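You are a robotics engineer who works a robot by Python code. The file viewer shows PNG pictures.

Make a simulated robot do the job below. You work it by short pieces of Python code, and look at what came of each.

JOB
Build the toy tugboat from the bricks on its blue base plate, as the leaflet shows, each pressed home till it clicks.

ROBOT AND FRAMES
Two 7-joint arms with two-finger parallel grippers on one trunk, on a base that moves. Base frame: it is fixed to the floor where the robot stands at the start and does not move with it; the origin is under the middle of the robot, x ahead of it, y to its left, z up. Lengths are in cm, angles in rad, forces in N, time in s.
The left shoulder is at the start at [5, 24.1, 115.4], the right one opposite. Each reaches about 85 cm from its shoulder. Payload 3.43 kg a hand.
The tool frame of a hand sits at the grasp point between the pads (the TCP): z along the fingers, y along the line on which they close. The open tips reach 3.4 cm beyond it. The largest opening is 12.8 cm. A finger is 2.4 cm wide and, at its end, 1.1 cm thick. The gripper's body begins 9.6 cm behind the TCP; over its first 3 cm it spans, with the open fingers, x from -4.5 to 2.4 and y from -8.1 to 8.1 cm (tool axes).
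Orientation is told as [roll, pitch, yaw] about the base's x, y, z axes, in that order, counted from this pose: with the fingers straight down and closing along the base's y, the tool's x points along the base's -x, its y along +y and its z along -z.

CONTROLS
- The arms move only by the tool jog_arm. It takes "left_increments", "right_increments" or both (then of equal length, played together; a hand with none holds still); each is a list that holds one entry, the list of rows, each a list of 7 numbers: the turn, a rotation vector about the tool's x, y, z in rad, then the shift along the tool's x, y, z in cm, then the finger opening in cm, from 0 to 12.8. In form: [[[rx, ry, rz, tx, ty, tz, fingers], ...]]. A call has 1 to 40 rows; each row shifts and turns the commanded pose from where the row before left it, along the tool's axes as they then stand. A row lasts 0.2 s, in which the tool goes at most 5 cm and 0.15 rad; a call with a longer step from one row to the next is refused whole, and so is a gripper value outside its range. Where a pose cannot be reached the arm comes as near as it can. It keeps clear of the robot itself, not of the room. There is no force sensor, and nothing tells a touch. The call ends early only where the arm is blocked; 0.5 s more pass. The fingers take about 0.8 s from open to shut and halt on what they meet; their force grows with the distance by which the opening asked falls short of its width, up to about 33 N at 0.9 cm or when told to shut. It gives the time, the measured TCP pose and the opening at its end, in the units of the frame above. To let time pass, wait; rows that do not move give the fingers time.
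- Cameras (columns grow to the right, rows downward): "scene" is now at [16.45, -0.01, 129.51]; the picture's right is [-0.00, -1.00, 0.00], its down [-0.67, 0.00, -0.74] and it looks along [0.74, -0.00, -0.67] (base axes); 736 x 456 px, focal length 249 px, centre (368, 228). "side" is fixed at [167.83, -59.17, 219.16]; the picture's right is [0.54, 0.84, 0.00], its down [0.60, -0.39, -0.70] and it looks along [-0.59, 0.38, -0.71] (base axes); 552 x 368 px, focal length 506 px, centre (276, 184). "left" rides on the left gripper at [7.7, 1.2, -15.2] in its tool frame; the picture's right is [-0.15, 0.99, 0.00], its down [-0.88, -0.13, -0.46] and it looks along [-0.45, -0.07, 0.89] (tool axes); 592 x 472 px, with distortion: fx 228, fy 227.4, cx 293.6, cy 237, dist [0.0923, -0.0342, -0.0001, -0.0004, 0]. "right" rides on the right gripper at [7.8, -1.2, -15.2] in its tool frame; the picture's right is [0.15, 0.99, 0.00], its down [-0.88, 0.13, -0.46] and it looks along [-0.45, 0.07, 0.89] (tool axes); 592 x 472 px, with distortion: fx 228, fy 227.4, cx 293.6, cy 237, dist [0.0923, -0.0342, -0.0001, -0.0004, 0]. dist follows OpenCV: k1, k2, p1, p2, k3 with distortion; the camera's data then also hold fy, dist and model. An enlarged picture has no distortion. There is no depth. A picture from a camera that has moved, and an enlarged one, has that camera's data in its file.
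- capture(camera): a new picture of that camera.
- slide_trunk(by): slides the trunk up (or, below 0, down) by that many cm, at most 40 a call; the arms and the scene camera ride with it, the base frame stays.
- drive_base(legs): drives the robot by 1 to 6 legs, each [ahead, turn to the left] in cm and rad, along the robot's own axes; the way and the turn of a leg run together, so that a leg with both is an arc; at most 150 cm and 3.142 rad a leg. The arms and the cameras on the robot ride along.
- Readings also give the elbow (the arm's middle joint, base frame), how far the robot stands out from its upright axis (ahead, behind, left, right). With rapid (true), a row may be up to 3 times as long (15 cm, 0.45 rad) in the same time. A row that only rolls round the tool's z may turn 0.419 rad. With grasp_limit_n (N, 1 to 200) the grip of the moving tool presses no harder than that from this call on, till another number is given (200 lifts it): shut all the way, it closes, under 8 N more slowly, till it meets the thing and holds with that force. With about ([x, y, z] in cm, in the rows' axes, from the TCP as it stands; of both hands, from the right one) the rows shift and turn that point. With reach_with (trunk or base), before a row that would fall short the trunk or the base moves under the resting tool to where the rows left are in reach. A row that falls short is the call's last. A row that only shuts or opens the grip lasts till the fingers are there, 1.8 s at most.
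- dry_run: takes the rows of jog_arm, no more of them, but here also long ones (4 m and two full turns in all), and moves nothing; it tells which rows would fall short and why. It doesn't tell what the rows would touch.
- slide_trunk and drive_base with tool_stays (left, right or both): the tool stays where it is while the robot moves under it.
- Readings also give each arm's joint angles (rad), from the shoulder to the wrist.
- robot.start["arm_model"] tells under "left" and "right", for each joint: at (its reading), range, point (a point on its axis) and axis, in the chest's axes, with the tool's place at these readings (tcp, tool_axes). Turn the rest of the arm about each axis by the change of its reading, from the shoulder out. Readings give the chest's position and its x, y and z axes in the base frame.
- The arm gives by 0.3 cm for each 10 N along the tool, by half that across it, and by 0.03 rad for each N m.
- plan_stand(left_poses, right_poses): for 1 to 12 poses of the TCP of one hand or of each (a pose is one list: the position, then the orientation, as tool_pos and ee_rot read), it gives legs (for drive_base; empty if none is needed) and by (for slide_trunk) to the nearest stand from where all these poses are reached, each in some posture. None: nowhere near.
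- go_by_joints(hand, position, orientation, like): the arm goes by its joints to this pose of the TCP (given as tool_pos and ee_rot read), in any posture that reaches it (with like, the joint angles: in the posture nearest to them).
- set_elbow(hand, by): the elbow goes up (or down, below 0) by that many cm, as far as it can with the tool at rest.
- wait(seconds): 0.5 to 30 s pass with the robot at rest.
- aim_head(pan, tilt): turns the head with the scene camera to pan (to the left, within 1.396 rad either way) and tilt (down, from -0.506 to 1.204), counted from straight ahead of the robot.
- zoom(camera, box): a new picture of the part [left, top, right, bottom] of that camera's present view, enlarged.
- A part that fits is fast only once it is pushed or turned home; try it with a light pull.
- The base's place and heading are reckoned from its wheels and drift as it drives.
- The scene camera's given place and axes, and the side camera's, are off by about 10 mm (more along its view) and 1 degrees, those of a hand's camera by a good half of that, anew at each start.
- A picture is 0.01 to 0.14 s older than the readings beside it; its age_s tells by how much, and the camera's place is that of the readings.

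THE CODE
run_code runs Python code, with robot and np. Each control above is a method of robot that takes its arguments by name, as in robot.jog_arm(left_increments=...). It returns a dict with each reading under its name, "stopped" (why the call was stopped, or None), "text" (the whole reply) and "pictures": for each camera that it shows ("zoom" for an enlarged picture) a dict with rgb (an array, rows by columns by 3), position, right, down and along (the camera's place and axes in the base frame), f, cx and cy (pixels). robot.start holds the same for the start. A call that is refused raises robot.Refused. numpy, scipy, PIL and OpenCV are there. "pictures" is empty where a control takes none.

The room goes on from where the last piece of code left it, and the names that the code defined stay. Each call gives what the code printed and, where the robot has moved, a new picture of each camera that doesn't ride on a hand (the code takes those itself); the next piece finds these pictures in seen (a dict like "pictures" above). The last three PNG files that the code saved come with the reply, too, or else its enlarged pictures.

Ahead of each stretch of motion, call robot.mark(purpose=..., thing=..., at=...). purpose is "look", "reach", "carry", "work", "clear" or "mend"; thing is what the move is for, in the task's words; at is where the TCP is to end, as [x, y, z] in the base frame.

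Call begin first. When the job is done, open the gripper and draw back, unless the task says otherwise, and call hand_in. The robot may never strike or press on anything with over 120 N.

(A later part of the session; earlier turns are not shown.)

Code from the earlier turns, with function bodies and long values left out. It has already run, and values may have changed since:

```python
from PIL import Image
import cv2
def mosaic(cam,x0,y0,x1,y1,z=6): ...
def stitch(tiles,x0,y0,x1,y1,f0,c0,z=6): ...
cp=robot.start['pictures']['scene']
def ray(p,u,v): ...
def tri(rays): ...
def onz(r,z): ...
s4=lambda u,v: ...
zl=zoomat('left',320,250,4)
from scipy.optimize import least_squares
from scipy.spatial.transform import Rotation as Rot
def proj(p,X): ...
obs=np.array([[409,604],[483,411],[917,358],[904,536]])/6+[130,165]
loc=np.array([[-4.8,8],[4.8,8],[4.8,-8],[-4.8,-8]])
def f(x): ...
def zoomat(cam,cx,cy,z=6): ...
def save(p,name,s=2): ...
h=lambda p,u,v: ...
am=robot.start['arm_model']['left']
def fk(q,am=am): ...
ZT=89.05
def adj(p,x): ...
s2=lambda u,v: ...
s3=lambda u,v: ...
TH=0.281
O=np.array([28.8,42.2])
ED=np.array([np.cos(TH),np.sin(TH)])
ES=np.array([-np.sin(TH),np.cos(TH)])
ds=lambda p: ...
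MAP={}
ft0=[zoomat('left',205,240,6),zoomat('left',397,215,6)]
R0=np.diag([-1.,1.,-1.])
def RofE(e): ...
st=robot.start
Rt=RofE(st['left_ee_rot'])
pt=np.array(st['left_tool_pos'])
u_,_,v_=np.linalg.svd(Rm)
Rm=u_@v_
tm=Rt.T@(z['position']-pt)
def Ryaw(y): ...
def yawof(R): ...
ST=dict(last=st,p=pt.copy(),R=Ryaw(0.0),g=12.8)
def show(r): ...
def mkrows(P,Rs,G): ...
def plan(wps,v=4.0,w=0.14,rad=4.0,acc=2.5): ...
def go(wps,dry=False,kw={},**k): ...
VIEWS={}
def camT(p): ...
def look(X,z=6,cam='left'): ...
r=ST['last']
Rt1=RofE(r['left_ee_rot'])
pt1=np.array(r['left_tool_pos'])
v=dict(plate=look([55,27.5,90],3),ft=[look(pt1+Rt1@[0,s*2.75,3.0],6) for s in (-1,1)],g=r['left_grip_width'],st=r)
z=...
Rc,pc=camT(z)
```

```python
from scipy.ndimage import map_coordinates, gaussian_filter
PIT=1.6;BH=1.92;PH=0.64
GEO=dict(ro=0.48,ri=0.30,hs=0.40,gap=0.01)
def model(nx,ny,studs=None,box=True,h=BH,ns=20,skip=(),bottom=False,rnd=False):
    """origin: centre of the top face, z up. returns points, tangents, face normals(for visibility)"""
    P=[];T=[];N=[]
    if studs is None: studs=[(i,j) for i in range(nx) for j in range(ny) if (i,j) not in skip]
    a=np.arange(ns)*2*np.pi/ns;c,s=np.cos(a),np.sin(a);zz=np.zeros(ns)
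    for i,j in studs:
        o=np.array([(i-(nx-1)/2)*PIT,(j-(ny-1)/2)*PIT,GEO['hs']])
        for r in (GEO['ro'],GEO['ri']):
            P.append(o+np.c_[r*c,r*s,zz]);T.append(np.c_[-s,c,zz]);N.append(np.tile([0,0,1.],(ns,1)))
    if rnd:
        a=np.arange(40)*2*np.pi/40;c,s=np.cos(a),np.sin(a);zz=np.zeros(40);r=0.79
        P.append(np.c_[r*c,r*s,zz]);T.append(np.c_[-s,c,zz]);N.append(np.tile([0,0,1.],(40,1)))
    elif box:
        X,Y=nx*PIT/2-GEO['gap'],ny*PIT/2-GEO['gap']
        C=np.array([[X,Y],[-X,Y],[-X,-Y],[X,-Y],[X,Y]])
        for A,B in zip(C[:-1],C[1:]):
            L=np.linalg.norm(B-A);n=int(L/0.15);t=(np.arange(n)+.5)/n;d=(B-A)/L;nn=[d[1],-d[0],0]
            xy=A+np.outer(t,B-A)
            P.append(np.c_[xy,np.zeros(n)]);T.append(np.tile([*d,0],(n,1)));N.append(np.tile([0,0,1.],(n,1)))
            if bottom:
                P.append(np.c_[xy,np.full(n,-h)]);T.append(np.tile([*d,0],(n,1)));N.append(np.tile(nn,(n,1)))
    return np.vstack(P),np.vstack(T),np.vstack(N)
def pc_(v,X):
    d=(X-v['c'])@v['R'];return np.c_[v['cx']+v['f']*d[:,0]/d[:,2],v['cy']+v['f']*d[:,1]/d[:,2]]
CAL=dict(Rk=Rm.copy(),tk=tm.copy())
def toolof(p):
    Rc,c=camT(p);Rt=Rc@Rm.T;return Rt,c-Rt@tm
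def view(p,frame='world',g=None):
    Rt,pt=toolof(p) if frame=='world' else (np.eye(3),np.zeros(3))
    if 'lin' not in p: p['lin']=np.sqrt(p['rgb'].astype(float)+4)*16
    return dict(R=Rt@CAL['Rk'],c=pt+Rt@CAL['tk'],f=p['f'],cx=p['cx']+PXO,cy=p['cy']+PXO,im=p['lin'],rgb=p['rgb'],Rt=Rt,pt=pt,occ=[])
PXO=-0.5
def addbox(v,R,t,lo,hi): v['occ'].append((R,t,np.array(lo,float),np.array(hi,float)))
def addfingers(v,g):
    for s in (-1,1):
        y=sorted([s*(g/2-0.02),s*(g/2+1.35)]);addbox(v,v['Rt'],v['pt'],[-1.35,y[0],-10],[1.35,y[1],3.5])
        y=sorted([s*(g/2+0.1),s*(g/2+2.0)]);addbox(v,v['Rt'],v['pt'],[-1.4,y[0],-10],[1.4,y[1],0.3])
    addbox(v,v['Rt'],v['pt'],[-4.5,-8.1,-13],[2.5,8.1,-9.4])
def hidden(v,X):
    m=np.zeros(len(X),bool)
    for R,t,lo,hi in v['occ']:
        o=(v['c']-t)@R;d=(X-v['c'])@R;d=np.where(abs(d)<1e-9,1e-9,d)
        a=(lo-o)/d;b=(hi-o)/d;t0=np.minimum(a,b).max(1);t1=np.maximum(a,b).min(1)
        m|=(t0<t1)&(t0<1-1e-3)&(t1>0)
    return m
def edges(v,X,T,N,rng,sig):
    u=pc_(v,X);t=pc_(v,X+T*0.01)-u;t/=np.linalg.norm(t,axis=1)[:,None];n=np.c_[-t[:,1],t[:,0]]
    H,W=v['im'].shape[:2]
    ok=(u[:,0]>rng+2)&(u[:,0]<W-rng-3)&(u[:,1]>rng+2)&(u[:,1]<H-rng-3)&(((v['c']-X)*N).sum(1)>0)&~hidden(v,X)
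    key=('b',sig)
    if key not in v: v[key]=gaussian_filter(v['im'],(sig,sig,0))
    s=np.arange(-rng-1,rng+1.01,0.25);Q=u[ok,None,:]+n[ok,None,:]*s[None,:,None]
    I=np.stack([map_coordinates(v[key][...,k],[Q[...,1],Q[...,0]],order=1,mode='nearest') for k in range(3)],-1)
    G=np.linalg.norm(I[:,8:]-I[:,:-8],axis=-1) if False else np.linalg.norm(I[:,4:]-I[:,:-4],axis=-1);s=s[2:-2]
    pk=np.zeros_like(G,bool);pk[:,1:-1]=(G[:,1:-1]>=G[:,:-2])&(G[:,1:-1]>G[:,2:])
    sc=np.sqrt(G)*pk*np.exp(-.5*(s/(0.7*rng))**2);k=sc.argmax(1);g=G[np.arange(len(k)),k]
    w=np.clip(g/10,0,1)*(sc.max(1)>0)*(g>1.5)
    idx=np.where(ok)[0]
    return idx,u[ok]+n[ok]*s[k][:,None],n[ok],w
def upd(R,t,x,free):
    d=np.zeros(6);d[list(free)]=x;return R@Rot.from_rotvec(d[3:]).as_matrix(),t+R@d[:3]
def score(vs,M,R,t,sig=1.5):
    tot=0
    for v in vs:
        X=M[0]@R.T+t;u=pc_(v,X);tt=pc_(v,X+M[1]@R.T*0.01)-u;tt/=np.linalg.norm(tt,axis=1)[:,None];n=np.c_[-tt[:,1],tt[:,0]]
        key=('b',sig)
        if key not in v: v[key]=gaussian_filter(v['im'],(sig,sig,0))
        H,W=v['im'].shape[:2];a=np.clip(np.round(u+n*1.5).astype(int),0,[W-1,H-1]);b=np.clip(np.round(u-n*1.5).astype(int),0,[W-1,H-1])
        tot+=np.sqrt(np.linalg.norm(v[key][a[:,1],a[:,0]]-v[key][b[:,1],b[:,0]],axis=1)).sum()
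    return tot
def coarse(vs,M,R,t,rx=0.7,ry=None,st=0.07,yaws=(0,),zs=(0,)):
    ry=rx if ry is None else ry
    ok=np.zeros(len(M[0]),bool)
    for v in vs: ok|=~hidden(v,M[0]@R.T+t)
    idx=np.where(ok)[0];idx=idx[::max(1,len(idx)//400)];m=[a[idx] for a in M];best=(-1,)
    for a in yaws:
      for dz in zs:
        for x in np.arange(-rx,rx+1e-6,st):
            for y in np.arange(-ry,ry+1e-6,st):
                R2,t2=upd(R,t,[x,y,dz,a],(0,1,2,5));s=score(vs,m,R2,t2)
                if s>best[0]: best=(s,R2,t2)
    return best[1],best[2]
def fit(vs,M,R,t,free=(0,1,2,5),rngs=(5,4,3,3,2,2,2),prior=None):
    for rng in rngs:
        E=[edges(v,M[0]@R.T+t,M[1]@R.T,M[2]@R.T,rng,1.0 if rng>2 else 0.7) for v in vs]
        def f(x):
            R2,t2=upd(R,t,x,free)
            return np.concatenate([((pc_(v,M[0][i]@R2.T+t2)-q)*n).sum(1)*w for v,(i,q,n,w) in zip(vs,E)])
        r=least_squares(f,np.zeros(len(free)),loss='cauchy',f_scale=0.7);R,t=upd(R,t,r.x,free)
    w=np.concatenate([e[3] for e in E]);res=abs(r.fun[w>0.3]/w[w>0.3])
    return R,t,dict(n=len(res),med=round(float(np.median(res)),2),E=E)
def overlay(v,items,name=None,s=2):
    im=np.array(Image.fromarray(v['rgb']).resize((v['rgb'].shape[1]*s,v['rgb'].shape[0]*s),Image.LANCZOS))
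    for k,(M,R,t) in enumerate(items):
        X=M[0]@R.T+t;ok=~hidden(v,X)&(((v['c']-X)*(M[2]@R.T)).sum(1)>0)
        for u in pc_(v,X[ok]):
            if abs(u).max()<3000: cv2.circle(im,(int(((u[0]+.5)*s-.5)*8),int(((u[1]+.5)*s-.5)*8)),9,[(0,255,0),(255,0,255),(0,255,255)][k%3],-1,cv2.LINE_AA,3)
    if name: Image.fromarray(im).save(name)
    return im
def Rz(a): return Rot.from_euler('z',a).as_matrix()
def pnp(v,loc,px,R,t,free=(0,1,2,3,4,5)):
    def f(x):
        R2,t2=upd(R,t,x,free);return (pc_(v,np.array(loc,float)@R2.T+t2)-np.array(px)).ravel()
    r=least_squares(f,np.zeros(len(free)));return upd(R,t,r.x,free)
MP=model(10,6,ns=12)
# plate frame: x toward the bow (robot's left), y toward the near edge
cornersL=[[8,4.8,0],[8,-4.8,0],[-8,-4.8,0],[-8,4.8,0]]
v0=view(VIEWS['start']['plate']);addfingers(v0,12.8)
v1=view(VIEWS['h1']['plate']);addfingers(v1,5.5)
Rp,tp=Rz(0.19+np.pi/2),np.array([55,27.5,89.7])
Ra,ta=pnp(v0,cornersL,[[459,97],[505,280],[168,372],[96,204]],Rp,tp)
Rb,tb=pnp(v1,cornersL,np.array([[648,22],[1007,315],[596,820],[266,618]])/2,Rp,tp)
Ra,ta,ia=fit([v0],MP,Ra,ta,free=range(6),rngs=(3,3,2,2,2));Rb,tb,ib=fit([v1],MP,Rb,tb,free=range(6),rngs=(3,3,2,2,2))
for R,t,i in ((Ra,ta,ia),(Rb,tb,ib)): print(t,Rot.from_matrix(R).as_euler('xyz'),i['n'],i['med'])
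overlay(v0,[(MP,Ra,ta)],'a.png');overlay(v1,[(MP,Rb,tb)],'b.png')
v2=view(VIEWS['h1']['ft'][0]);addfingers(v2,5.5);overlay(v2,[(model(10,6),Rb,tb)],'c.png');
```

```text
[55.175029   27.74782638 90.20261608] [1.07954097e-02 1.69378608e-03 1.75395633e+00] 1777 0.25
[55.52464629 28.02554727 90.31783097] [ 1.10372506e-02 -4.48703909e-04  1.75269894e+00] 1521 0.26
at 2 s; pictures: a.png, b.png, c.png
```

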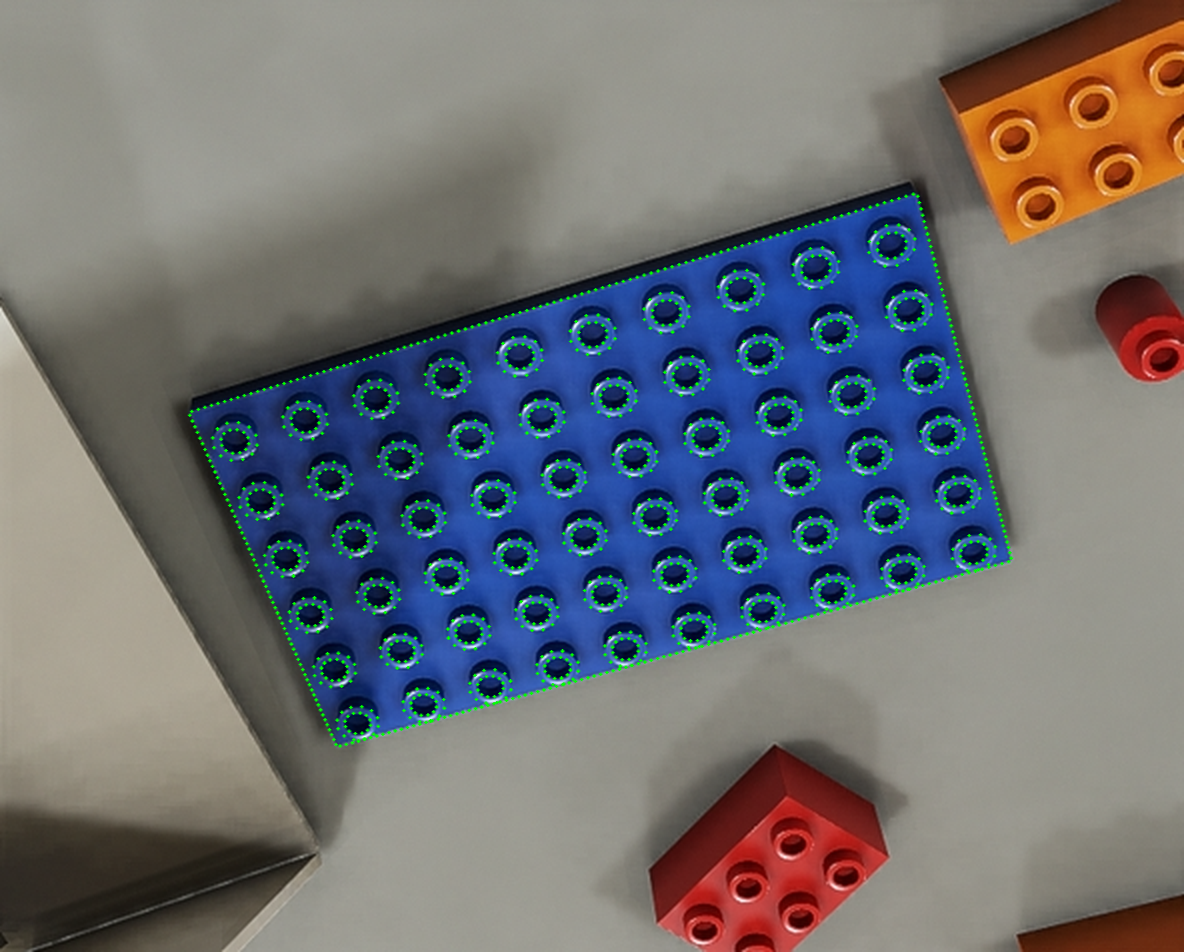

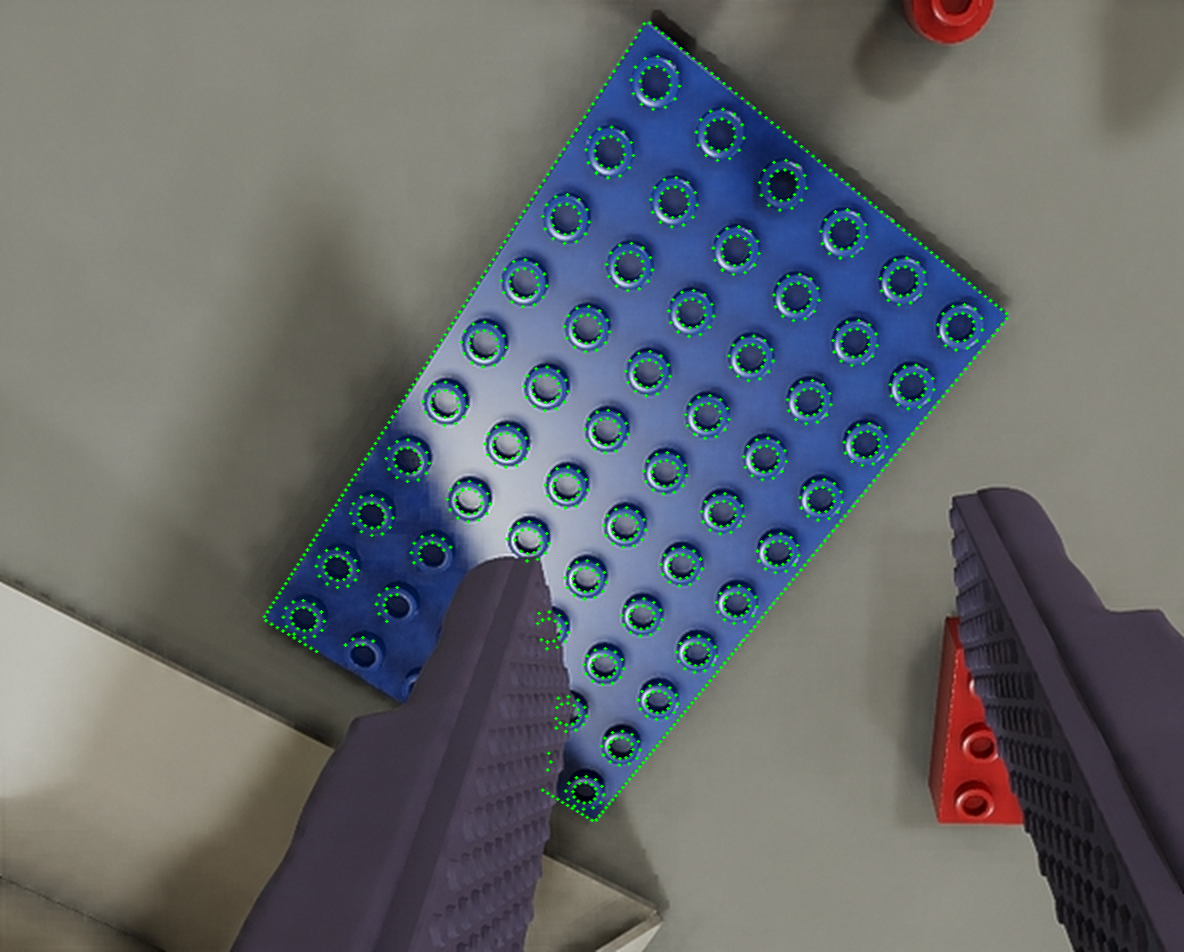

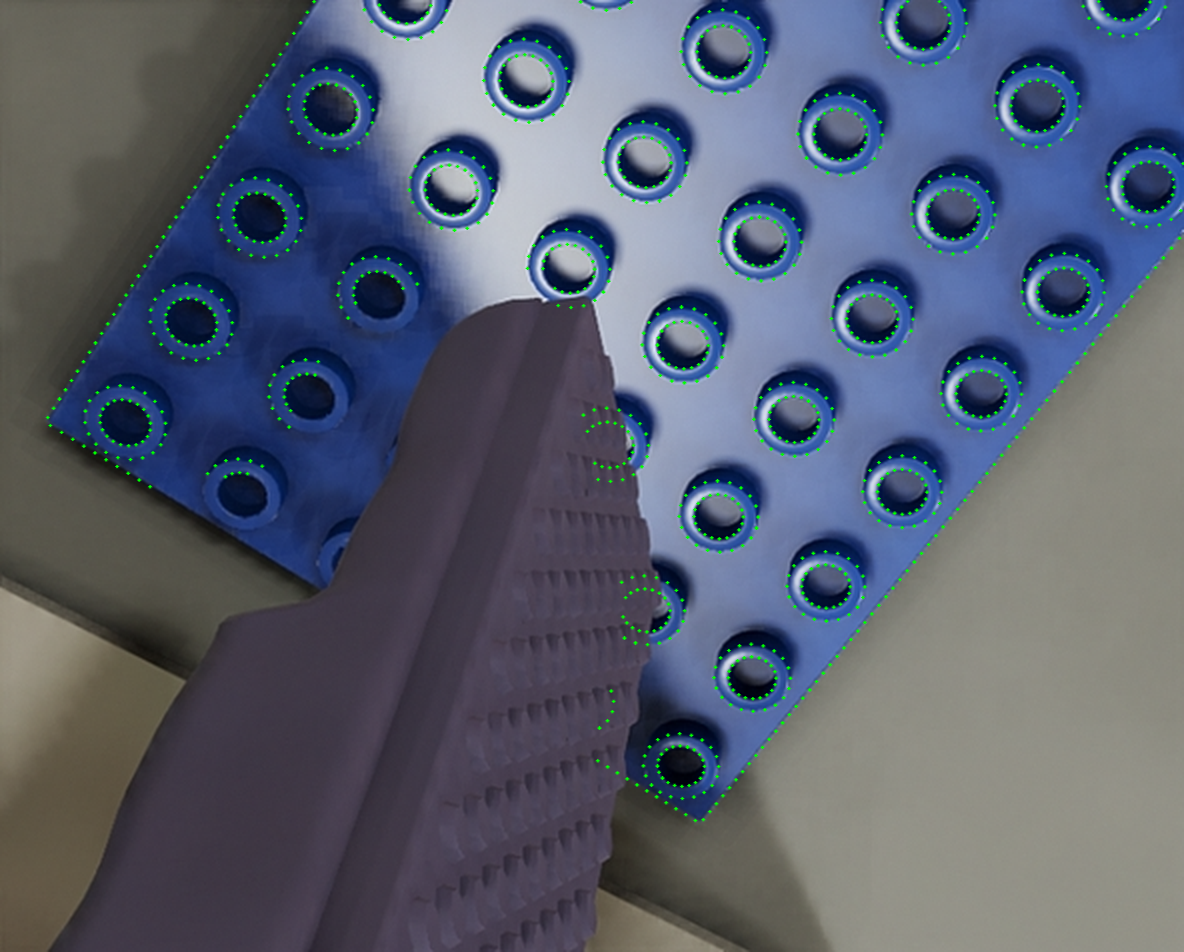

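```python
def refine_geo(vs,R,t,nx,ny):
    keys=['ro','ri','hs','gap']
    for it in range(4):
        M=model(nx,ny);E=[edges(v,M[0]@R.T+t,M[1]@R.T,M[2]@R.T,2,0.7) for v in vs];g0=dict(GEO);J=[]
        for k in keys:
            GEO[k]+=1e-4;J.append((model(nx,ny)[0]-M[0])/1e-4);GEO[k]=g0[k]
        def f(x):
            R2,t2=upd(R,t,x[:6],range(6));P=M[0]+sum(a*b for a,b in zip(J,x[6:]))
            return np.concatenate([((pc_(v,P[i]@R2.T+t2)-q)*n).sum(1)*w for v,(i,q,n,w) in zip(vs,E)])
        r=least_squares(f,np.zeros(10),loss='cauchy',f_scale=0.7);R,t=upd(R,t,r.x[:6],range(6))
        for k,d in zip(keys,r.x[6:]): GEO[k]+=d
    print(GEO,np.median(abs(r.fun)));return R,t
v3=view(VIEWS['h1']['ft'][1]);addfingers(v3,5.5)
Rb,tb=refine_geo([v2,v3],Rb,tb,10,6);print(tb,Rot.from_matrix(Rb).as_euler('xyz'))
Rb,tb=refine_geo([v1,v2,v3],Rb,tb,10,6);print(tb,Rot.from_matrix(Rb).as_euler('xyz'))
Ra,ta=refine_geo([v0],Ra,ta,10,6);print(ta,Rot.from_matrix(Ra).as_euler('xyz'))
```

```text
{'ro': np.float64(0.46313983180753365), 'ri': np.float64(0.3030994740460796), 'hs': np.float64(0.40351719071153586), 'gap': np.float64(0.029481530798977994)} 0.25017716820386326
[55.51620337 28.03653625 90.36103952] [ 0.0082794  -0.00314869  1.75341904]
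{'ro': np.float64(0.46114826465344255), 'ri': np.float64(0.30234584740256737), 'hs': np.float64(0.42971978973167474), 'gap': np.float64(0.0219591470890294)} 0.2500246930366716
[55.51891944 28.03611401 90.32734526] [ 9.00732471e-03 -1.61306940e-03  1.75299865e+00]
{'ro': np.float64(0.4632603557943445), 'ri': np.float64(0.2955761738637646), 'hs': np.float64(0.42146449909488465), 'gap': np.float64(0.02267773796261916)} 0.24962507699492764
[55.15753146 27.7475503  90.21218003] [0.00872591 0.00194956 1.75372008]
at 2 s; pictures: none, as the robot has not moved
```

```python
GEO.update(ro=0.465,ri=0.30,hs=0.43,gap=0.02)
MP=model(10,6,ns=12)
OBS=[]  # (stop id, obj id, list of (pic, pts, q, n, w))
OBJ={}
def addobs(stop,obj,pics,vs,M,R,t):
    L=[]
    for p,v in zip(pics,vs):
        i,q,n,w=edges(v,M[0]@R.T+t,M[1]@R.T,M[2]@R.T,2,0.7);k=np.where(w>0.3)[0];k=k[::max(1,len(k)//500)]
        L.append((p,M[0][i[k]],q[k],n[k],w[k]))
    OBS.append((stop,obj,L));OBJ.setdefault(obj,np.array([*t,np.arctan2(R[1,0],R[0,0])]))
Ra,ta,_=fit([v0],MP,Ra,ta,free=range(6),rngs=(2,2));Rb,tb,_=fit([v1,v2,v3],MP,Rb,tb,free=range(6),rngs=(2,2))
addobs('start','pl0',[VIEWS['start']['plate']],[v0],MP,Ra,ta)
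addobs('h1','pl0',[VIEWS['h1']['plate']]+VIEWS['h1']['ft'],[v1,v2,v3],MP,Rb,tb)
FT=[(ft0[0],(756,184),1,-1,12.8),(ft0[0],(849,484),-1,-1,12.8),(ft0[1],(357,217),1,1,12.8),(ft0[1],(350,537),-1,1,12.8),
    (VIEWS['h1']['ft'][0],(591,295),1,-1,5.5),(VIEWS['h1']['ft'][1],(657,282),1,1,5.5)]
def calibrate(verbose=True):
    objs=list(OBJ);stops=sorted({o[0] for o in OBS});no=len(objs)
    TT={id(p):toolof(p) for _,_,L in OBS for p,*_ in L}
    def f(x):
        Rk=Rm@Rot.from_rotvec(x[:3]).as_matrix();tk=tm+x[3:6];res=[x[:3]/0.012,x[3:6]/0.7,[(x[6]-1.2)/0.1,(x[7]-0.1)/0.15,(x[8]-3.4)/0.05,x[9]/0.005]]
        O_=x[10:10+4*no].reshape(-1,4);N_=x[10+4*no:].reshape(-1,6)
        res+=[(N_[:,:3]/0.04).ravel(),(N_[:,3:]/0.001).ravel()]
        for s,o,L in OBS:
            ob=O_[objs.index(o)];nz=N_[stops.index(s)];Ro=Rz(ob[3]);Rn=Rot.from_rotvec(nz[3:]).as_matrix()
            tot=sum(len(l[1]) for l in L)
            for p,P,q,n,w in L:
                Rt,pt=TT[id(p)];Rt=Rn@Rt;pt=pt+nz[:3]
                v=dict(R=Rt@Rk,c=pt+Rt@tk,f=p['f'],cx=p['cx']+PXO,cy=p['cy']+PXO)
                e=((pc_(v,(1+x[9])*P@Ro.T+ob[:3])-q)*n).sum(1)*w
                res.append(np.sign(e)*np.sqrt(np.log1p((e/0.7)**2))*0.7/0.5*np.sqrt(min(1,150/tot)))
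        pl=[O_[i,2] for i,o in enumerate(objs) if o.startswith('pl')]
        res.append((np.array(pl)-np.mean(pl))/0.03)
        for p,uv,sx,sy,g in FT:
            v=dict(R=Rk,c=tk,f=p['f'],cx=p['cx']+PXO,cy=p['cy']+PXO)
            res.append((pc_(v,np.array([[sx*x[6],sy*(g/2+x[7]),x[8]]]))[0]-(np.array(uv)/2-.25))/1.0)
        return np.concatenate(res)
    x0=np.r_[Rot.from_matrix(Rm.T@CAL['Rk']).as_rotvec(),CAL['tk']-tm,1.2,0.1,3.4,0,np.concatenate([OBJ[o] for o in objs]),np.zeros(6*len(stops))]
    r=least_squares(f,x0,x_scale='jac');x=r.x;sd=np.sqrt(np.diag(np.linalg.inv(r.jac.T@r.jac)))
    CAL.update(Rk=Rm@Rot.from_rotvec(x[:3]).as_matrix(),tk=tm+x[3:6])
    for i,o in enumerate(objs): OBJ[o]=x[10+4*i:14+4*i].copy()
    if verbose:
        print('cal',x[:10].round(4),'\nsd',sd[:10].round(4));print({o:OBJ[o].round(3) for o in objs});print('noise',dict(zip(stops,x[10+4*no:].reshape(-1,6).round(4).tolist())));print('ft',r.fun[-2*len(FT):].round(1))
np.set_printoptions(suppress=True,linewidth=160)
calibrate()
```

```text
cal [-0.0063  0.0066  0.0034 -0.0463 -0.6181  0.6054  1.1847  0.0822  3.3971  0.0014] 
sd [0.0013 0.0014 0.0009 0.0346 0.0292 0.0767 0.0075 0.0176 0.0499 0.0022]
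{'pl0': array([55.534, 27.464, 89.723,  1.753])}
noise {'h1': [0.0198, -0.0435, 0.0086, -0.0005, -0.0001, -0.0001], 'start': [-0.0197, 0.0435, -0.0086, 0.0, 0.0002, 0.0007]}
ft [-0.3  0.6  0.3 -1.6  0.  -0.3  0.5  1.3 -0.2 -0.  -0.5 -0.2]
at 2 s; pictures: none, as the robot has not moved
```

```python
robot.mark(purpose='reach',thing='first red 2x3 brick',at=[56,31,106])
r=robot.drive_base(legs=[[13,-0.35]],tool_stays='left');show(r);print(r['stands out'],r['right_tool_pos'])
r=robot.aim_head(pan=0.95,tilt=0.85);show(r);ST['last']=r
```

```text
t 5.6 pos [55.6, 31.19, 106.02] rot [0.002, -0.002, -0.6] g 5.5 elb [32.72, 48.5, 120.9] q [-0.33, 1.74, 0.688, 1.897, 1.843, -1.843, 0.122] chest [9.77, -1.41, 115.35] base [9.67, -1.52, -0.269] stop None
[40.1, 28.0, 60.8, 36.3] [38.13, -12.64, 121.88]
t 7.2 pos [55.61, 31.19, 106.01] rot [0.002, -0.002, -0.6] g 5.5 elb [32.78, 48.56, 120.91] q [-0.33, 1.74, 0.688, 1.897, 1.843, -1.843, 0.122] chest [9.78, -1.41, 115.34] base [9.68, -1.52, -0.269] stop None
at 7 s; pictures: scene, side
```

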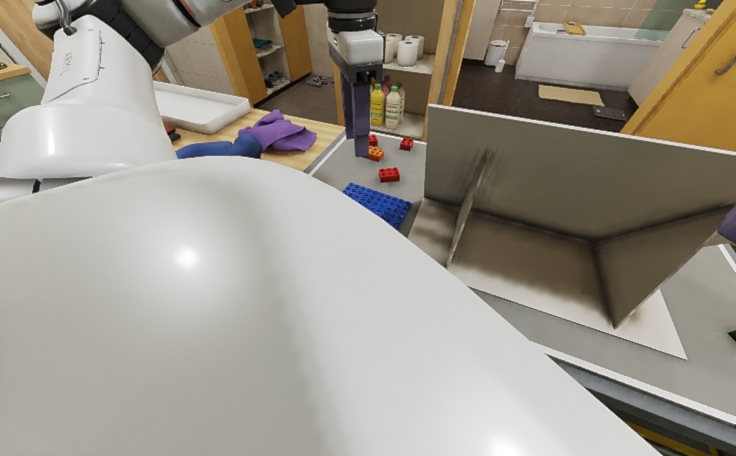

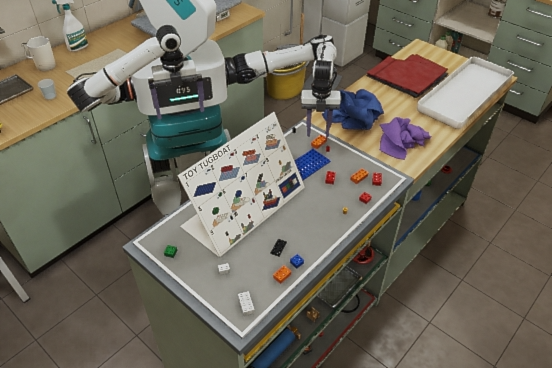

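```python
def sync():
    r=ST['last'];p=robot.capture(camera='left')['pictures']['left'];Rt,pt=toolof(p);print('tool by cam',pt.round(3),'read',r['left_tool_pos'],'cmd',ST['p'].round(3));return Rt,pt
sync()
def platefit(Rp,tp,g,z=3,free=(0,1,2,5),occ=(),crs=0,name='a.png',M=None):
    M=MP if M is None else M
    p=look(tp,z);v=view(p);addfingers(v,g)
    for o in occ: addbox(v,*o)
    if crs: Rp,tp=coarse([v],M,Rp,tp,crs,st=0.08,yaws=(-0.02,0,0.02))
    Rp,tp,i=fit([v],M,Rp,tp,free=free);print('plate',tp.round(3),Rot.from_matrix(Rp).as_euler('xyz').round(4),i['n'],i['med'])
    if name: overlay(v,[(M,Rp,tp)],name)
    return Rp,tp,p,v
Rp,tp,p,v=platefit(Rz(OBJ['pl0'][3]),OBJ['pl0'][:3],5.5,crs=0.72)
r=ST['last'];ST.update(p=np.array(r['left_tool_pos']),R=Ryaw(-0.6))
go([([76.1,44.6,98],-0.73,5.5),([76.1,44.6,93],-0.73,5.5)],dry=True)
go([([77.1,44.6,98],-0.73,5.5),([77.1,44.6,93],-0.73,5.5)],dry=True)
```

```text
tool by cam [ 55.602  31.148 105.922] read [55.61, 31.19, 106.01] cmd [ 56.  31. 106.]
plate [55.255 27.473 89.711] [0.     0.     1.7542] 1502 0.25
DRY 10 left hand would fall short: row 9 (row 9: joint 1, 5 at its end (1 is at the shoulder); short by 1.1 cm and 0.0 rad; another posture of the arm reaches the last pose; with reach_with the robot looks for a place from which the rows are in reach)
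DRY 11 left hand would fall short: row 9 (row 9: joint 1, 5 at its end (1 is at the shoulder); short by 1.3 cm and 0.0 rad; another posture of the arm reaches the last pose; with reach_with the robot looks for a place from which the rows are in reach)
at 7 s; pictures: scene, side, a.png
```

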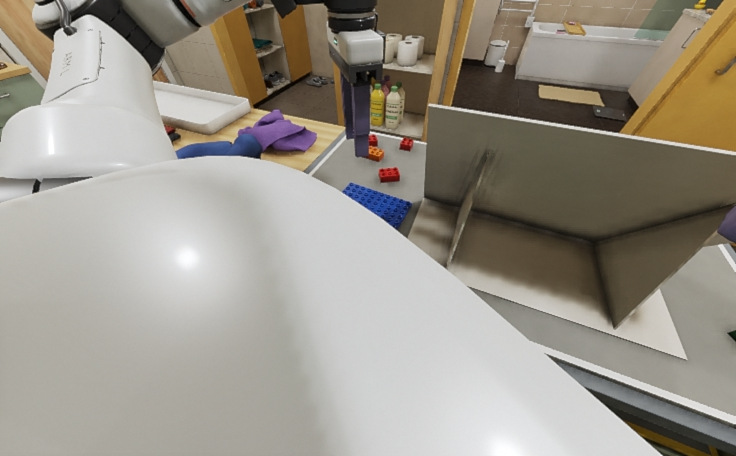

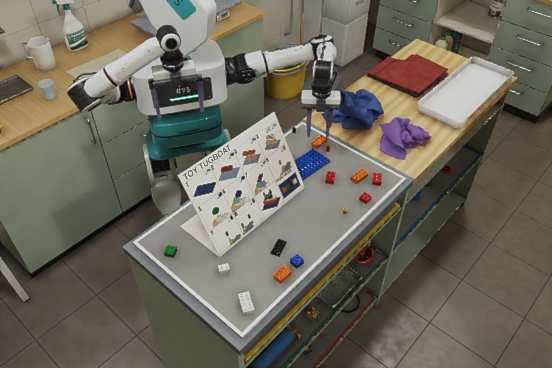

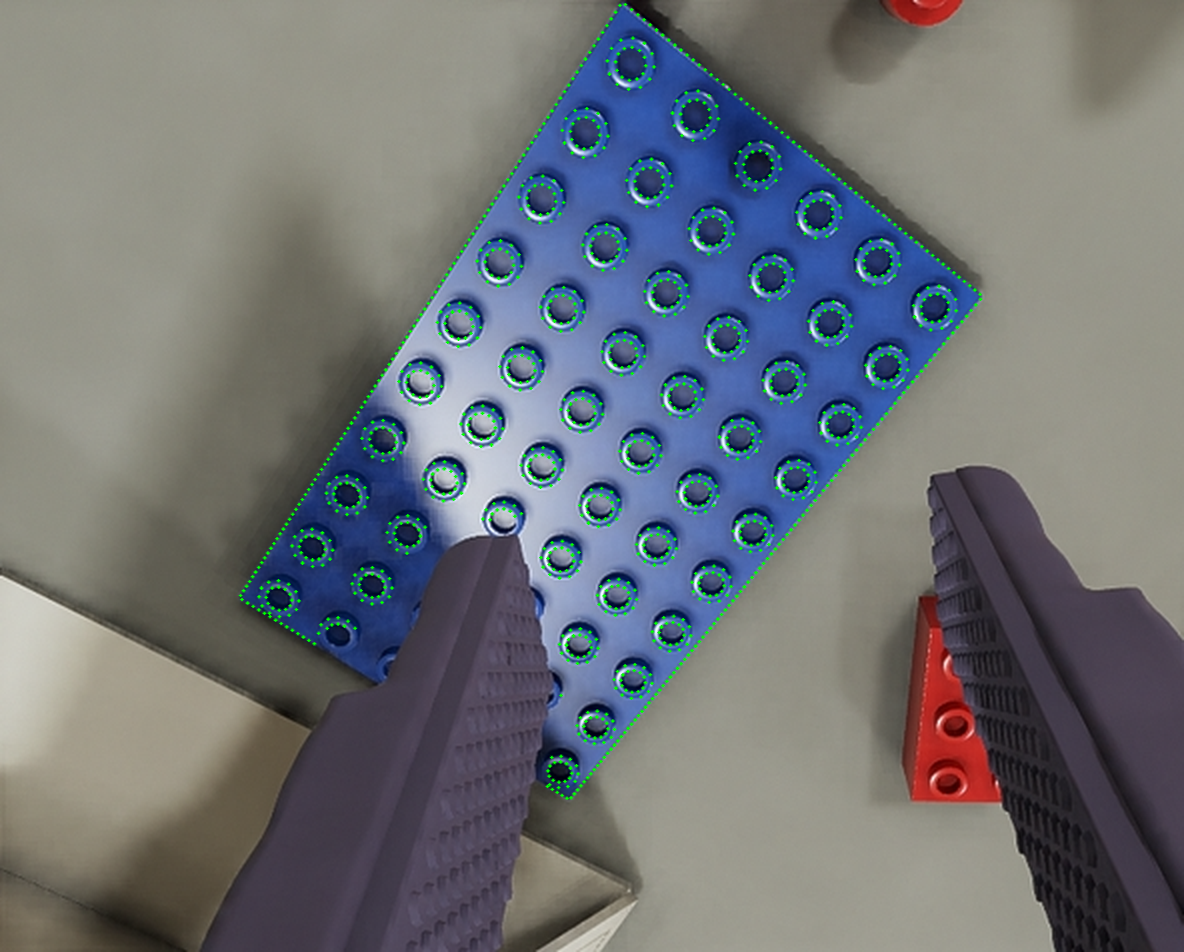

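```python
LIM=np.array(am['range'])
def swivel(pts):
    S,E,W=pts[1],pts[3],pts[5];a=(W-S)/np.linalg.norm(W-S);up=np.array([0,0,1.])-a[2]*a;up/=np.linalg.norm(up);lf=np.cross(up,a)
    return np.arctan2((E-S)@lf,(E-S)@up)
def ik(p,R,sw,chest,hd,q0):
    Rb=Rz(hd);pl=Rb.T@(np.array(p)-chest);Rl=Rb.T@R
    def f(q):
        t,Rq,pts=fk(q);return np.r_[(t-pl),30*Rot.from_matrix(Rl.T@Rq).as_rotvec(),10*(swivel(pts)-sw)]
    r=least_squares(f,np.clip(q0,LIM[:,0]+1e-3,LIM[:,1]-1e-3),bounds=(LIM[:,0],LIM[:,1]),max_nfev=60)
    t,Rq,pts=fk(r.x);return r.x,np.linalg.norm(r.fun),pts@Rb.T+chest
def W(d,s): return O+d*ED+s*ES
def segdist_leaflet(A,B):
    # distance from the segment to the leaflet board (table frame)
    best=1e9
    o=np.array([28.2,0,ZT]);e=np.array([13.5-28.2,0,116.1-ZT]);L=np.linalg.norm(e);e/=L
    for t in np.linspace(0,1,25):
        P=A+t*(B-A);x=np.array([*ds(P),P[2]]);a=np.clip((x-o)@e,0,L);c=o+a*e;c[1]=np.clip(x[1],-74.5,-31.7);best=min(best,np.linalg.norm(x-c))
    return best
def table(chest,hd,poses,sws=(20,35,50,65,80,95)):
    for k,(p,y) in poses.items():
        out=[];q=np.array([-0.3,2.0,0.5,1.5,2.3,-1.5,0.])
        for sw in sws:
            q,e,pts=ik(p,Ryaw(y),np.radians(sw),chest,hd,q)
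            cl=min(segdist_leaflet(pts[1],pts[3]),segdist_leaflet(pts[3],pts[5]))
            out.append('%d:%s'%(sw,'(z%.0f c%.0f q1 %.1f q7 %.1f)'%(pts[3][2],cl,q[0],q[6]) if e<0.3 else 'X'))
        print('%-7s'%k,' '.join(out))
print('swivel now',np.degrees(swivel(fk(ST['last']['left_joint angles'])[2])))
poses=dict(redA=([66.1,30.3,93],-.75),redB=([75.7,44.6,93],-.73),orB=([71,40,93],-1.39),orA=([47.1,38.6,93],-1.24),plate=([55.8,25,93.7],-1.39),platehi=([55.8,25,102],-1.39))
for rel in (-50,-62):
    print(rel);table(np.array([*W(-27.8,-38.2),115.4]),TH+np.radians(rel),poses)
```

```text
swivel now 94.78524538665069
-50
redA    20:(z138 c17 q1 -0.1 q7 -0.7) 35:(z135 c18 q1 0.1 q7 -0.5) 50:(z131 c19 q1 0.4 q7 -0.3) 65:(z126 c19 q1 0.7 q7 -0.2) 80:(z120 c19 q1 1.1 q7 -0.2) 95:(z114 c19 q1 1.7 q7 -0.2)
redB    20:(z129 c15 q1 -0.3 q7 -1.1) 35:(z128 c16 q1 -0.1 q7 -1.0) 50:(z125 c17 q1 0.1 q7 -0.9) 65:(z122 c17 q1 0.4 q7 -0.8) 80:(z118 c17 q1 0.9 q7 -0.8) 95:(z115 c17 q1 1.8 q7 -0.8)
orB     20:(z134 c16 q1 -0.2 q7 -1.6) 35:(z132 c17 q1 0.1 q7 -1.5) 50:(z128 c18 q1 0.3 q7 -1.3) 65:(z124 c19 q1 0.7 q7 -1.2) 80:(z119 c19 q1 1.1 q7 -1.2) 95:(z114 c19 q1 1.7 q7 -1.2)
orA     20:X 35:X 50:X 65:X 80:X 95:X
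plate   20:X 35:(z139 c11 q1 0.3 q7 -0.8) 50:(z134 c11 q1 0.5 q7 -0.7) 65:(z128 c11 q1 0.8 q7 -0.6) 80:(z121 c11 q1 1.2 q7 -0.6) 95:(z114 c11 q1 1.7 q7 -0.6)
platehi 20:X 35:X 50:(z137 c14 q1 0.6 q7 -0.9) 65:(z131 c14 q1 0.8 q7 -0.7) 80:(z125 c14 q1 1.0 q7 -0.6) 95:(z119 c14 q1 1.4 q7 -0.5)
-62
redA    20:(z139 c15 q1 0.2 q7 -0.8) 35:(z136 c15 q1 0.4 q7 -0.6) 50:(z131 c16 q1 0.7 q7 -0.4) 65:(z126 c16 q1 1.0 q7 -0.4) 80:(z120 c16 q1 1.3 q7 -0.3) 95:(z114 c16 q1 1.7 q7 -0.3)
redB    20:(z129 c12 q1 0.2 q7 -1.2) 35:(z128 c12 q1 0.4 q7 -1.1) 50:(z125 c13 q1 0.7 q7 -1.0) 65:(z122 c13 q1 1.0 q7 -0.9) 80:(z119 c14 q1 1.3 q7 -0.8) 95:(z115 c14 q1 1.6 q7 -0.8)
orB     20:(z134 c13 q1 0.2 q7 -1.7) 35:(z132 c14 q1 0.5 q7 -1.6) 50:(z128 c15 q1 0.8 q7 -1.4) 65:(z124 c15 q1 1.0 q7 -1.3) 80:(z119 c15 q1 1.3 q7 -1.3) 95:(z114 c16 q1 1.6 q7 -1.3)
orA     20:X 35:X 50:X 65:X 80:X 95:X
plate   20:X 35:X 50:X 65:(z128 c11 q1 1.1 q7 -0.8) 80:(z121 c11 q1 1.3 q7 -0.7) 95:(z114 c11 q1 1.6 q7 -0.7)
platehi 20:X 35:X 50:X 65:X 80:X 95:(z119 c14 q1 1.5 q7 -0.7)
at 7 s; pictures: none, as the robot has not moved
```

```python
poses['orAhi']=([47.1,38.6,101],-1.24)
for rel,dd in ((-45,-30.2),(-52,-30.2),(-60,-30.2)):
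    print(rel);table(np.array([*W(dd,-36.7),115.4]),TH+np.radians(rel),poses)
q=np.array(am['at']);q[3]=2.513;pts=fk(q)[2];print(np.linalg.norm(pts[5]-pts[1]))
for a in (0.035,0.2,0.4,0.6,0.8):
    q[3]=a;pts=fk(q)[2];print(a,np.linalg.norm(pts[5]-pts[1]))
```

```text
-45
redA    20:(z137 c19 q1 -0.3 q7 -0.7) 35:(z134 c19 q1 -0.2 q7 -0.5) 50:(z130 c20 q1 -0.0 q7 -0.3) 65:(z125 c20 q1 0.2 q7 -0.2) 80:(z120 c19 q1 0.6 q7 -0.2) 95:(z114 c19 q1 2.0 q7 -0.2)
redB    20:(z127 c17 q1 -0.7 q7 -1.1) 35:(z125 c18 q1 -0.6 q7 -1.0) 50:(z123 c19 q1 -0.6 q7 -0.9) 65:(z121 c20 q1 -0.7 q7 -0.8) 80:(z118 c20 q1 -0.9 q7 -0.8) 95:X
orB     20:(z132 c19 q1 -0.4 q7 -1.6) 35:(z130 c21 q1 -0.3 q7 -1.4) 50:(z127 c21 q1 -0.1 q7 -1.3) 65:(z123 c22 q1 0.0 q7 -1.2) 80:(z119 c22 q1 0.4 q7 -1.2) 95:(z115 c22 q1 2.1 q7 -1.2)
orA     20:X 35:(z138 c23 q1 0.5 q7 -1.2) 50:(z133 c23 q1 0.7 q7 -1.0) 65:(z127 c23 q1 1.0 q7 -0.9) 80:(z121 c23 q1 1.3 q7 -0.9) 95:(z114 c23 q1 1.7 q7 -0.9)
plate   20:X 35:(z138 c11 q1 0.1 q7 -0.8) 50:(z133 c11 q1 0.2 q7 -0.7) 65:(z128 c11 q1 0.5 q7 -0.6) 80:(z121 c11 q1 1.0 q7 -0.5) 95:(z114 c11 q1 1.8 q7 -0.5)
platehi 20:X 35:(z141 c14 q1 0.2 q7 -1.0) 50:(z137 c14 q1 0.3 q7 -0.8) 65:(z131 c14 q1 0.5 q7 -0.7) 80:(z125 c14 q1 0.8 q7 -0.6) 95:(z119 c14 q1 1.2 q7 -0.5)
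orAhi   20:X 35:X 50:X 65:(z131 c25 q1 0.9 q7 -1.0) 80:(z125 c25 q1 1.2 q7 -0.9) 95:(z118 c25 q1 1.5 q7 -0.9)
-52
redA    20:(z137 c18 q1 -0.1 q7 -0.7) 35:(z135 c19 q1 0.1 q7 -0.5) 50:(z131 c19 q1 0.3 q7 -0.3) 65:(z126 c19 q1 0.6 q7 -0.3) 80:(z120 c19 q1 1.1 q7 -0.2) 95:(z114 c19 q1 1.7 q7 -0.2)
redB    20:(z128 c16 q1 -0.4 q7 -1.1) 35:(z126 c17 q1 -0.2 q7 -1.0) 50:(z124 c17 q1 -0.0 q7 -0.9) 65:(z121 c18 q1 0.2 q7 -0.8) 80:(z118 c18 q1 0.7 q7 -0.8) 95:(z115 c18 q1 1.8 q7 -0.8)
orB     20:(z133 c18 q1 -0.2 q7 -1.6) 35:(z131 c19 q1 0.0 q7 -1.5) 50:(z128 c19 q1 0.3 q7 -1.3) 65:(z124 c20 q1 0.6 q7 -1.3) 80:(z119 c20 q1 1.1 q7 -1.2) 95:(z114 c20 q1 1.7 q7 -1.2)
orA     20:X 35:X 50:X 65:X 80:X 95:X
plate   20:X 35:(z138 c11 q1 0.3 q7 -0.9) 50:(z134 c11 q1 0.5 q7 -0.7) 65:(z128 c11 q1 0.8 q7 -0.6) 80:(z121 c11 q1 1.2 q7 -0.6) 95:(z114 c11 q1 1.7 q7 -0.6)
platehi 20:X 35:X 50:(z137 c14 q1 0.5 q7 -0.9) 65:(z131 c14 q1 0.7 q7 -0.7) 80:(z125 c14 q1 1.0 q7 -0.6) 95:(z119 c14 q1 1.4 q7 -0.6)
orAhi   20:X 35:X 50:X 65:X 80:X 95:X
-60
redA    20:(z138 c17 q1 0.1 q7 -0.8) 35:(z135 c18 q1 0.3 q7 -0.6) 50:(z131 c18 q1 0.6 q7 -0.4) 65:(z126 c19 q1 0.9 q7 -0.3) 80:(z120 c19 q1 1.3 q7 -0.3) 95:(z114 c19 q1 1.7 q7 -0.3)
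redB    20:(z128 c13 q1 -0.0 q7 -1.2) 35:(z126 c14 q1 0.2 q7 -1.0) 50:(z124 c15 q1 0.5 q7 -1.0) 65:(z121 c16 q1 0.9 q7 -0.9) 80:(z118 c16 q1 1.2 q7 -0.9) 95:(z115 c16 q1 1.6 q7 -0.8)
orB     20:(z133 c16 q1 0.1 q7 -1.7) 35:(z131 c17 q1 0.4 q7 -1.5) 50:(z128 c17 q1 0.6 q7 -1.4) 65:(z124 c18 q1 1.0 q7 -1.3) 80:(z119 c18 q1 1.3 q7 -1.3) 95:(z114 c18 q1 1.7 q7 -1.3)
orA     20:X 35:X 50:X 65:X 80:X 95:X
plate   20:X 35:(z138 c11 q1 0.4 q7 -0.9) 50:(z134 c11 q1 0.7 q7 -0.8) 65:(z128 c11 q1 1.0 q7 -0.7) 80:(z121 c11 q1 1.3 q7 -0.7) 95:(z114 c11 q1 1.6 q7 -0.7)
platehi 20:X 35:X 50:X 65:(z131 c14 q1 0.9 q7 -0.8) 80:(z125 c14 q1 1.2 q7 -0.7) 95:(z119 c14 q1 1.4 q7 -0.7)
orAhi   20:X 35:X 50:X 65:X 80:X 95:X
22.680331147233016
0.035 61.056183323305284
0.2 61.09019240333027
0.4 60.57462613566976
0.6 59.4539858465805
0.8 57.73947833065918
at 7 s; pictures: none, as the robot has not moved
```

```python
robot.mark(purpose='reach',thing='first red 2x3 brick',at=[55.6,31.2,106])
r=robot.drive_base(legs=[[0,-0.23]],tool_stays='left');show(r);print(r['text']);ST['last']=r
Rt_,pt_=sync();ST.update(p=pt_.copy(),R=Ryaw(yawof(Rt_)),yaw=yawof(Rt_))
Rp,tp,p,v=platefit(Rp,tp,5.5,crs=0.72)
for k,(pp,y) in poses.items():
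    print(k);go([([pp[0],pp[1],101],y,5.5),(pp,y,5.5)],dry=True)
```

```text
t 8.6 pos [55.59, 31.18, 106.02] rot [0.0, -0.009, -0.603] g 5.5 elb [34.03, 48.49, 117.31] q [-0.251, 1.609, 0.703, 1.936, 1.778, -1.97, 0.147] chest [9.77, -1.4, 115.35] base [9.91, -1.36, -0.323] stop None
time_s: 8.6
left_tool_pos: [55.59, 31.18, 106.02]
left_ee_rot: [0.0, -0.009, -0.603]
left_grip_width: 5.5
left_joint angles: [-0.251, 1.609, 0.703, 1.936, 1.778, -1.97, 0.147]
left_elbow: [34.03, 48.49, 117.31]
right_tool_pos: [37.48, -14.1, 121.94]
right_ee_rot: [0.004, 0.001, -0.33]
right_grip_width: 12.81
right_joint angles: [2.101, 0.244, -1.147, 1.637, -0.953, 2.014, -1.484]
right_elbow: [29.72, -39.54, 131.42]
trunk travel left (down, up): [-32.4, 7.7]
robot x, y, heading: [9.91, -1.36, -0.323]
stands out: [37.7, 28.0, 60.9, 36.3]
chest position: [9.77, -1.4, 115.35]
chest axes: [[0.9476, -0.3193, 0.0001], [0.3193, 0.9476, 0.0], [-0.0001, 0.0001, 1.0]]
head pan, tilt: [0.951, 0.85]
cut short: leg 1
tool by cam [ 55.521  31.054 105.951] read [55.59, 31.18, 106.02] cmd [ 55.61  31.19 106.01]
plate [55.149 27.595 89.673] [0.     0.     1.7549] 1485 0.5
redA
DRY 8 every row is in reach
redB
DRY 11 every row is in reach
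orB
DRY 10 every row is in reach
orA
DRY 9 every row is in reach
plate
DRY 10 every row is in reach
platehi
DRY 9 every row is in reach
orAhi
DRY 8 every row is in reach
at 9 s; pictures: scene, side, a.png
```

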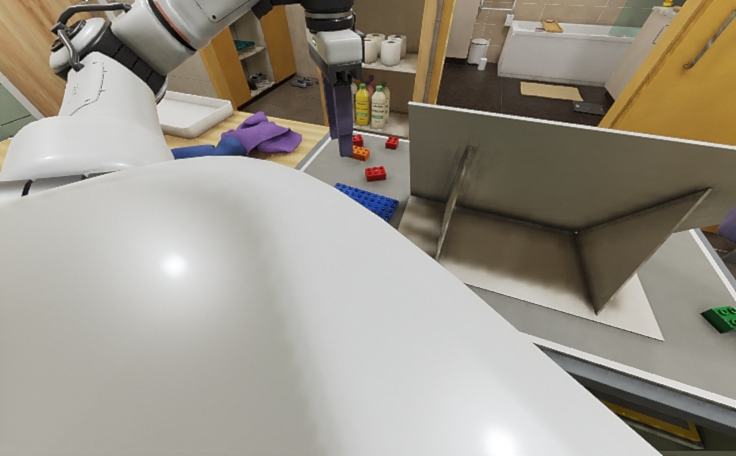

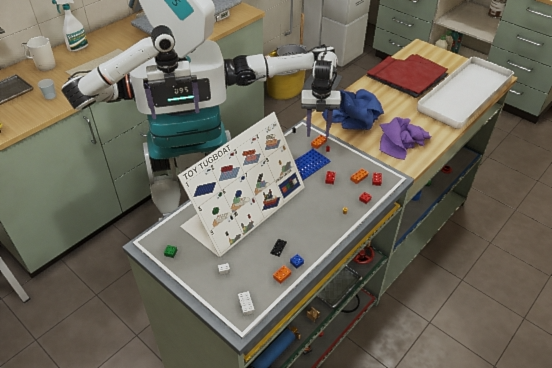

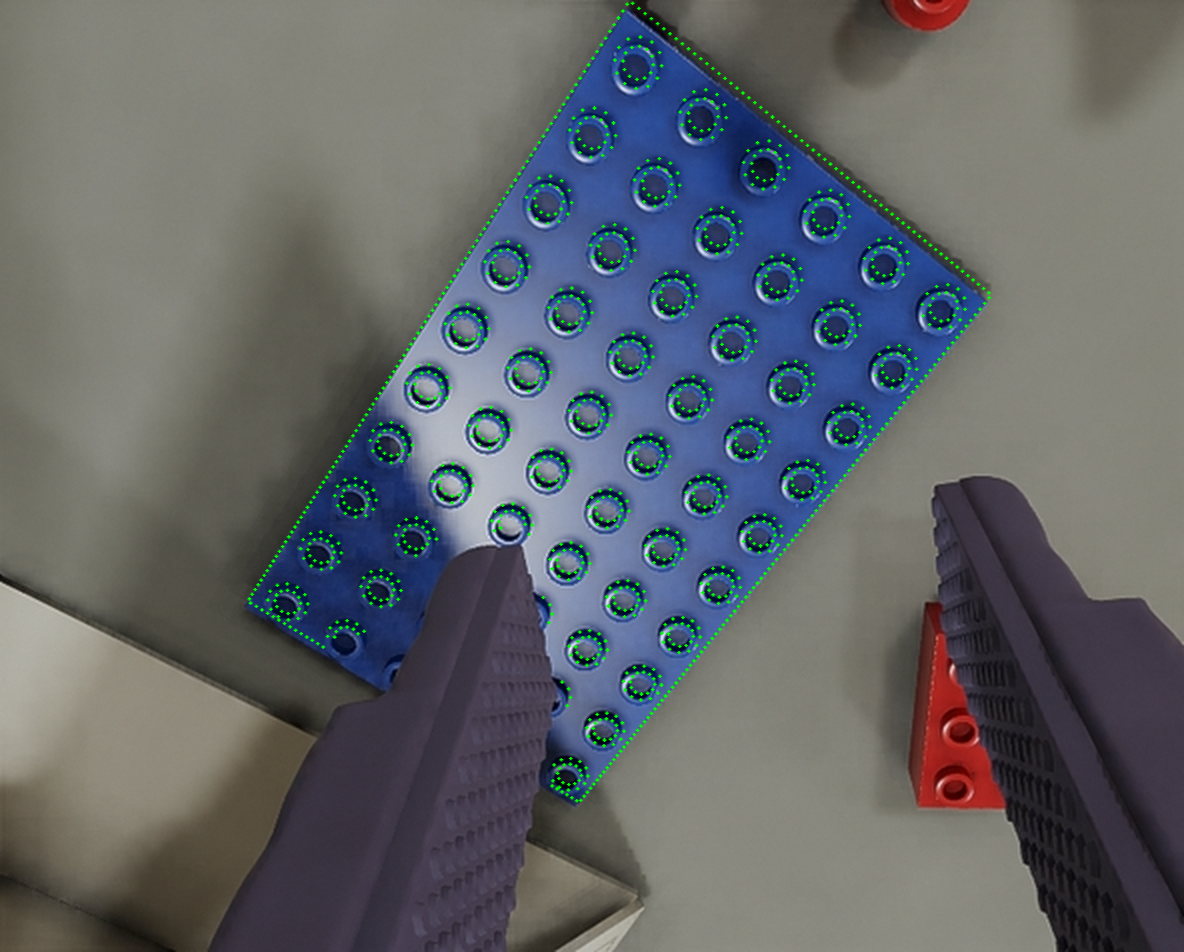

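```python
def quality(vs,M,R,t):
    q=0;tot=0
    for v in vs:
        X=M[0]@R.T+t;i,qq,n,w=edges(v,X,M[1]@R.T,M[2]@R.T,2,0.7);e=((pc_(v,X[i])-qq)*n).sum(1);q+=(w/(1+(e/0.5)**2)).sum();tot+=len(i)
    return q/max(tot,1)
def fitms(vs,M,R,t,free=(0,1,2,5),rx=0.0,yaws=(0,),d=0.12,st=0.07):
    if rx: R,t=coarse(vs,M,R,t,rx,st=st,yaws=yaws)
    k=max(1,len(M[0])//500);m=[a[::k] for a in M] if k>1 else M;best=(-1,)
    for dx in (-d,0,d):
        for dy in (-d,0,d):
            R2,t2=upd(R,t,[dx,dy],(0,1))
            R2,t2,i=fit(vs,m,R2,t2,free=[f for f in free if f in (0,1,5)],rngs=(3,3,2));q=quality(vs,m,R2,t2)
            if q>best[0]: best=(q,R2,t2)
    R,t,i=fit(vs,M,best[1],best[2],free=free,rngs=(3,2,2,2));i['q']=round(quality(vs,M,R,t),2);return R,t,i
def rep(k,R,t,i): print(k,t.round(3),Rot.from_matrix(R).as_euler('xyz').round(4),'n',i['n'],'med',i['med'],'q',i.get('q'))
Rp,tp,i=fitms([v],MP,Rp,tp);rep('plate',Rp,tp,i)
# scene-camera plate pose at the same height -> rigid map shift
def f(x):
    c,s=np.cos(x[2]),np.sin(x[2]);P=np.c_[loc@np.array([[c,s],[-s,c]])+x[:2],np.full(4,89.69)];return (proj(cp,P)-obs).ravel()
PS=least_squares(f,[55,28,0.2]).x;print(PS)
def mapnow(k):
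    m=MAP[k];da=np.arctan2(Rp[1,0],Rp[0,0])-np.pi/2-PS[2];xy=Rz(da)[:2,:2]@(m[:2]-PS[:2])+tp[:2];return xy,m[2]+da
# check against the start view of the hand camera
vz=view(zl);addfingers(vz,12.8);P0=OBJ['pl0']
M23=model(3,2,bottom=True);M24=model(4,2,bottom=True)
for k,M in (('redA',M23),('orA',M24)):
    xy,y=mapnow(k);R,t,i=fitms([vz],M,Rz(y),np.array([*(xy-tp[:2]+P0[:2]),ZT+BH]),rx=0.9,yaws=(-.06,-.03,0,.03,.06));rep(k,R,t-[*(P0[:2]-tp[:2]),0],i);print('  map',xy,y)
    overlay(vz,[(M,R,t)],k+'.png')
```

```text
plate [55.189 27.44  89.714] [0.     0.     1.7538] n 1510 med 0.25 q 0.69
[54.98832719 27.429997    0.19703967]
redA [66.445 30.072 90.679] [ 0.      0.     -0.7732] n 367 med 0.25 q 0.73
  map [66.301248   30.15345859] -0.7665304640404367
orA [47.502 38.571 90.855] [ 0.      0.     -1.2725] n 349 med 0.25 q 0.73
  map [47.468338   38.70556739] -1.2586701983520157
at 9 s; pictures: redA.png, orA.png
```

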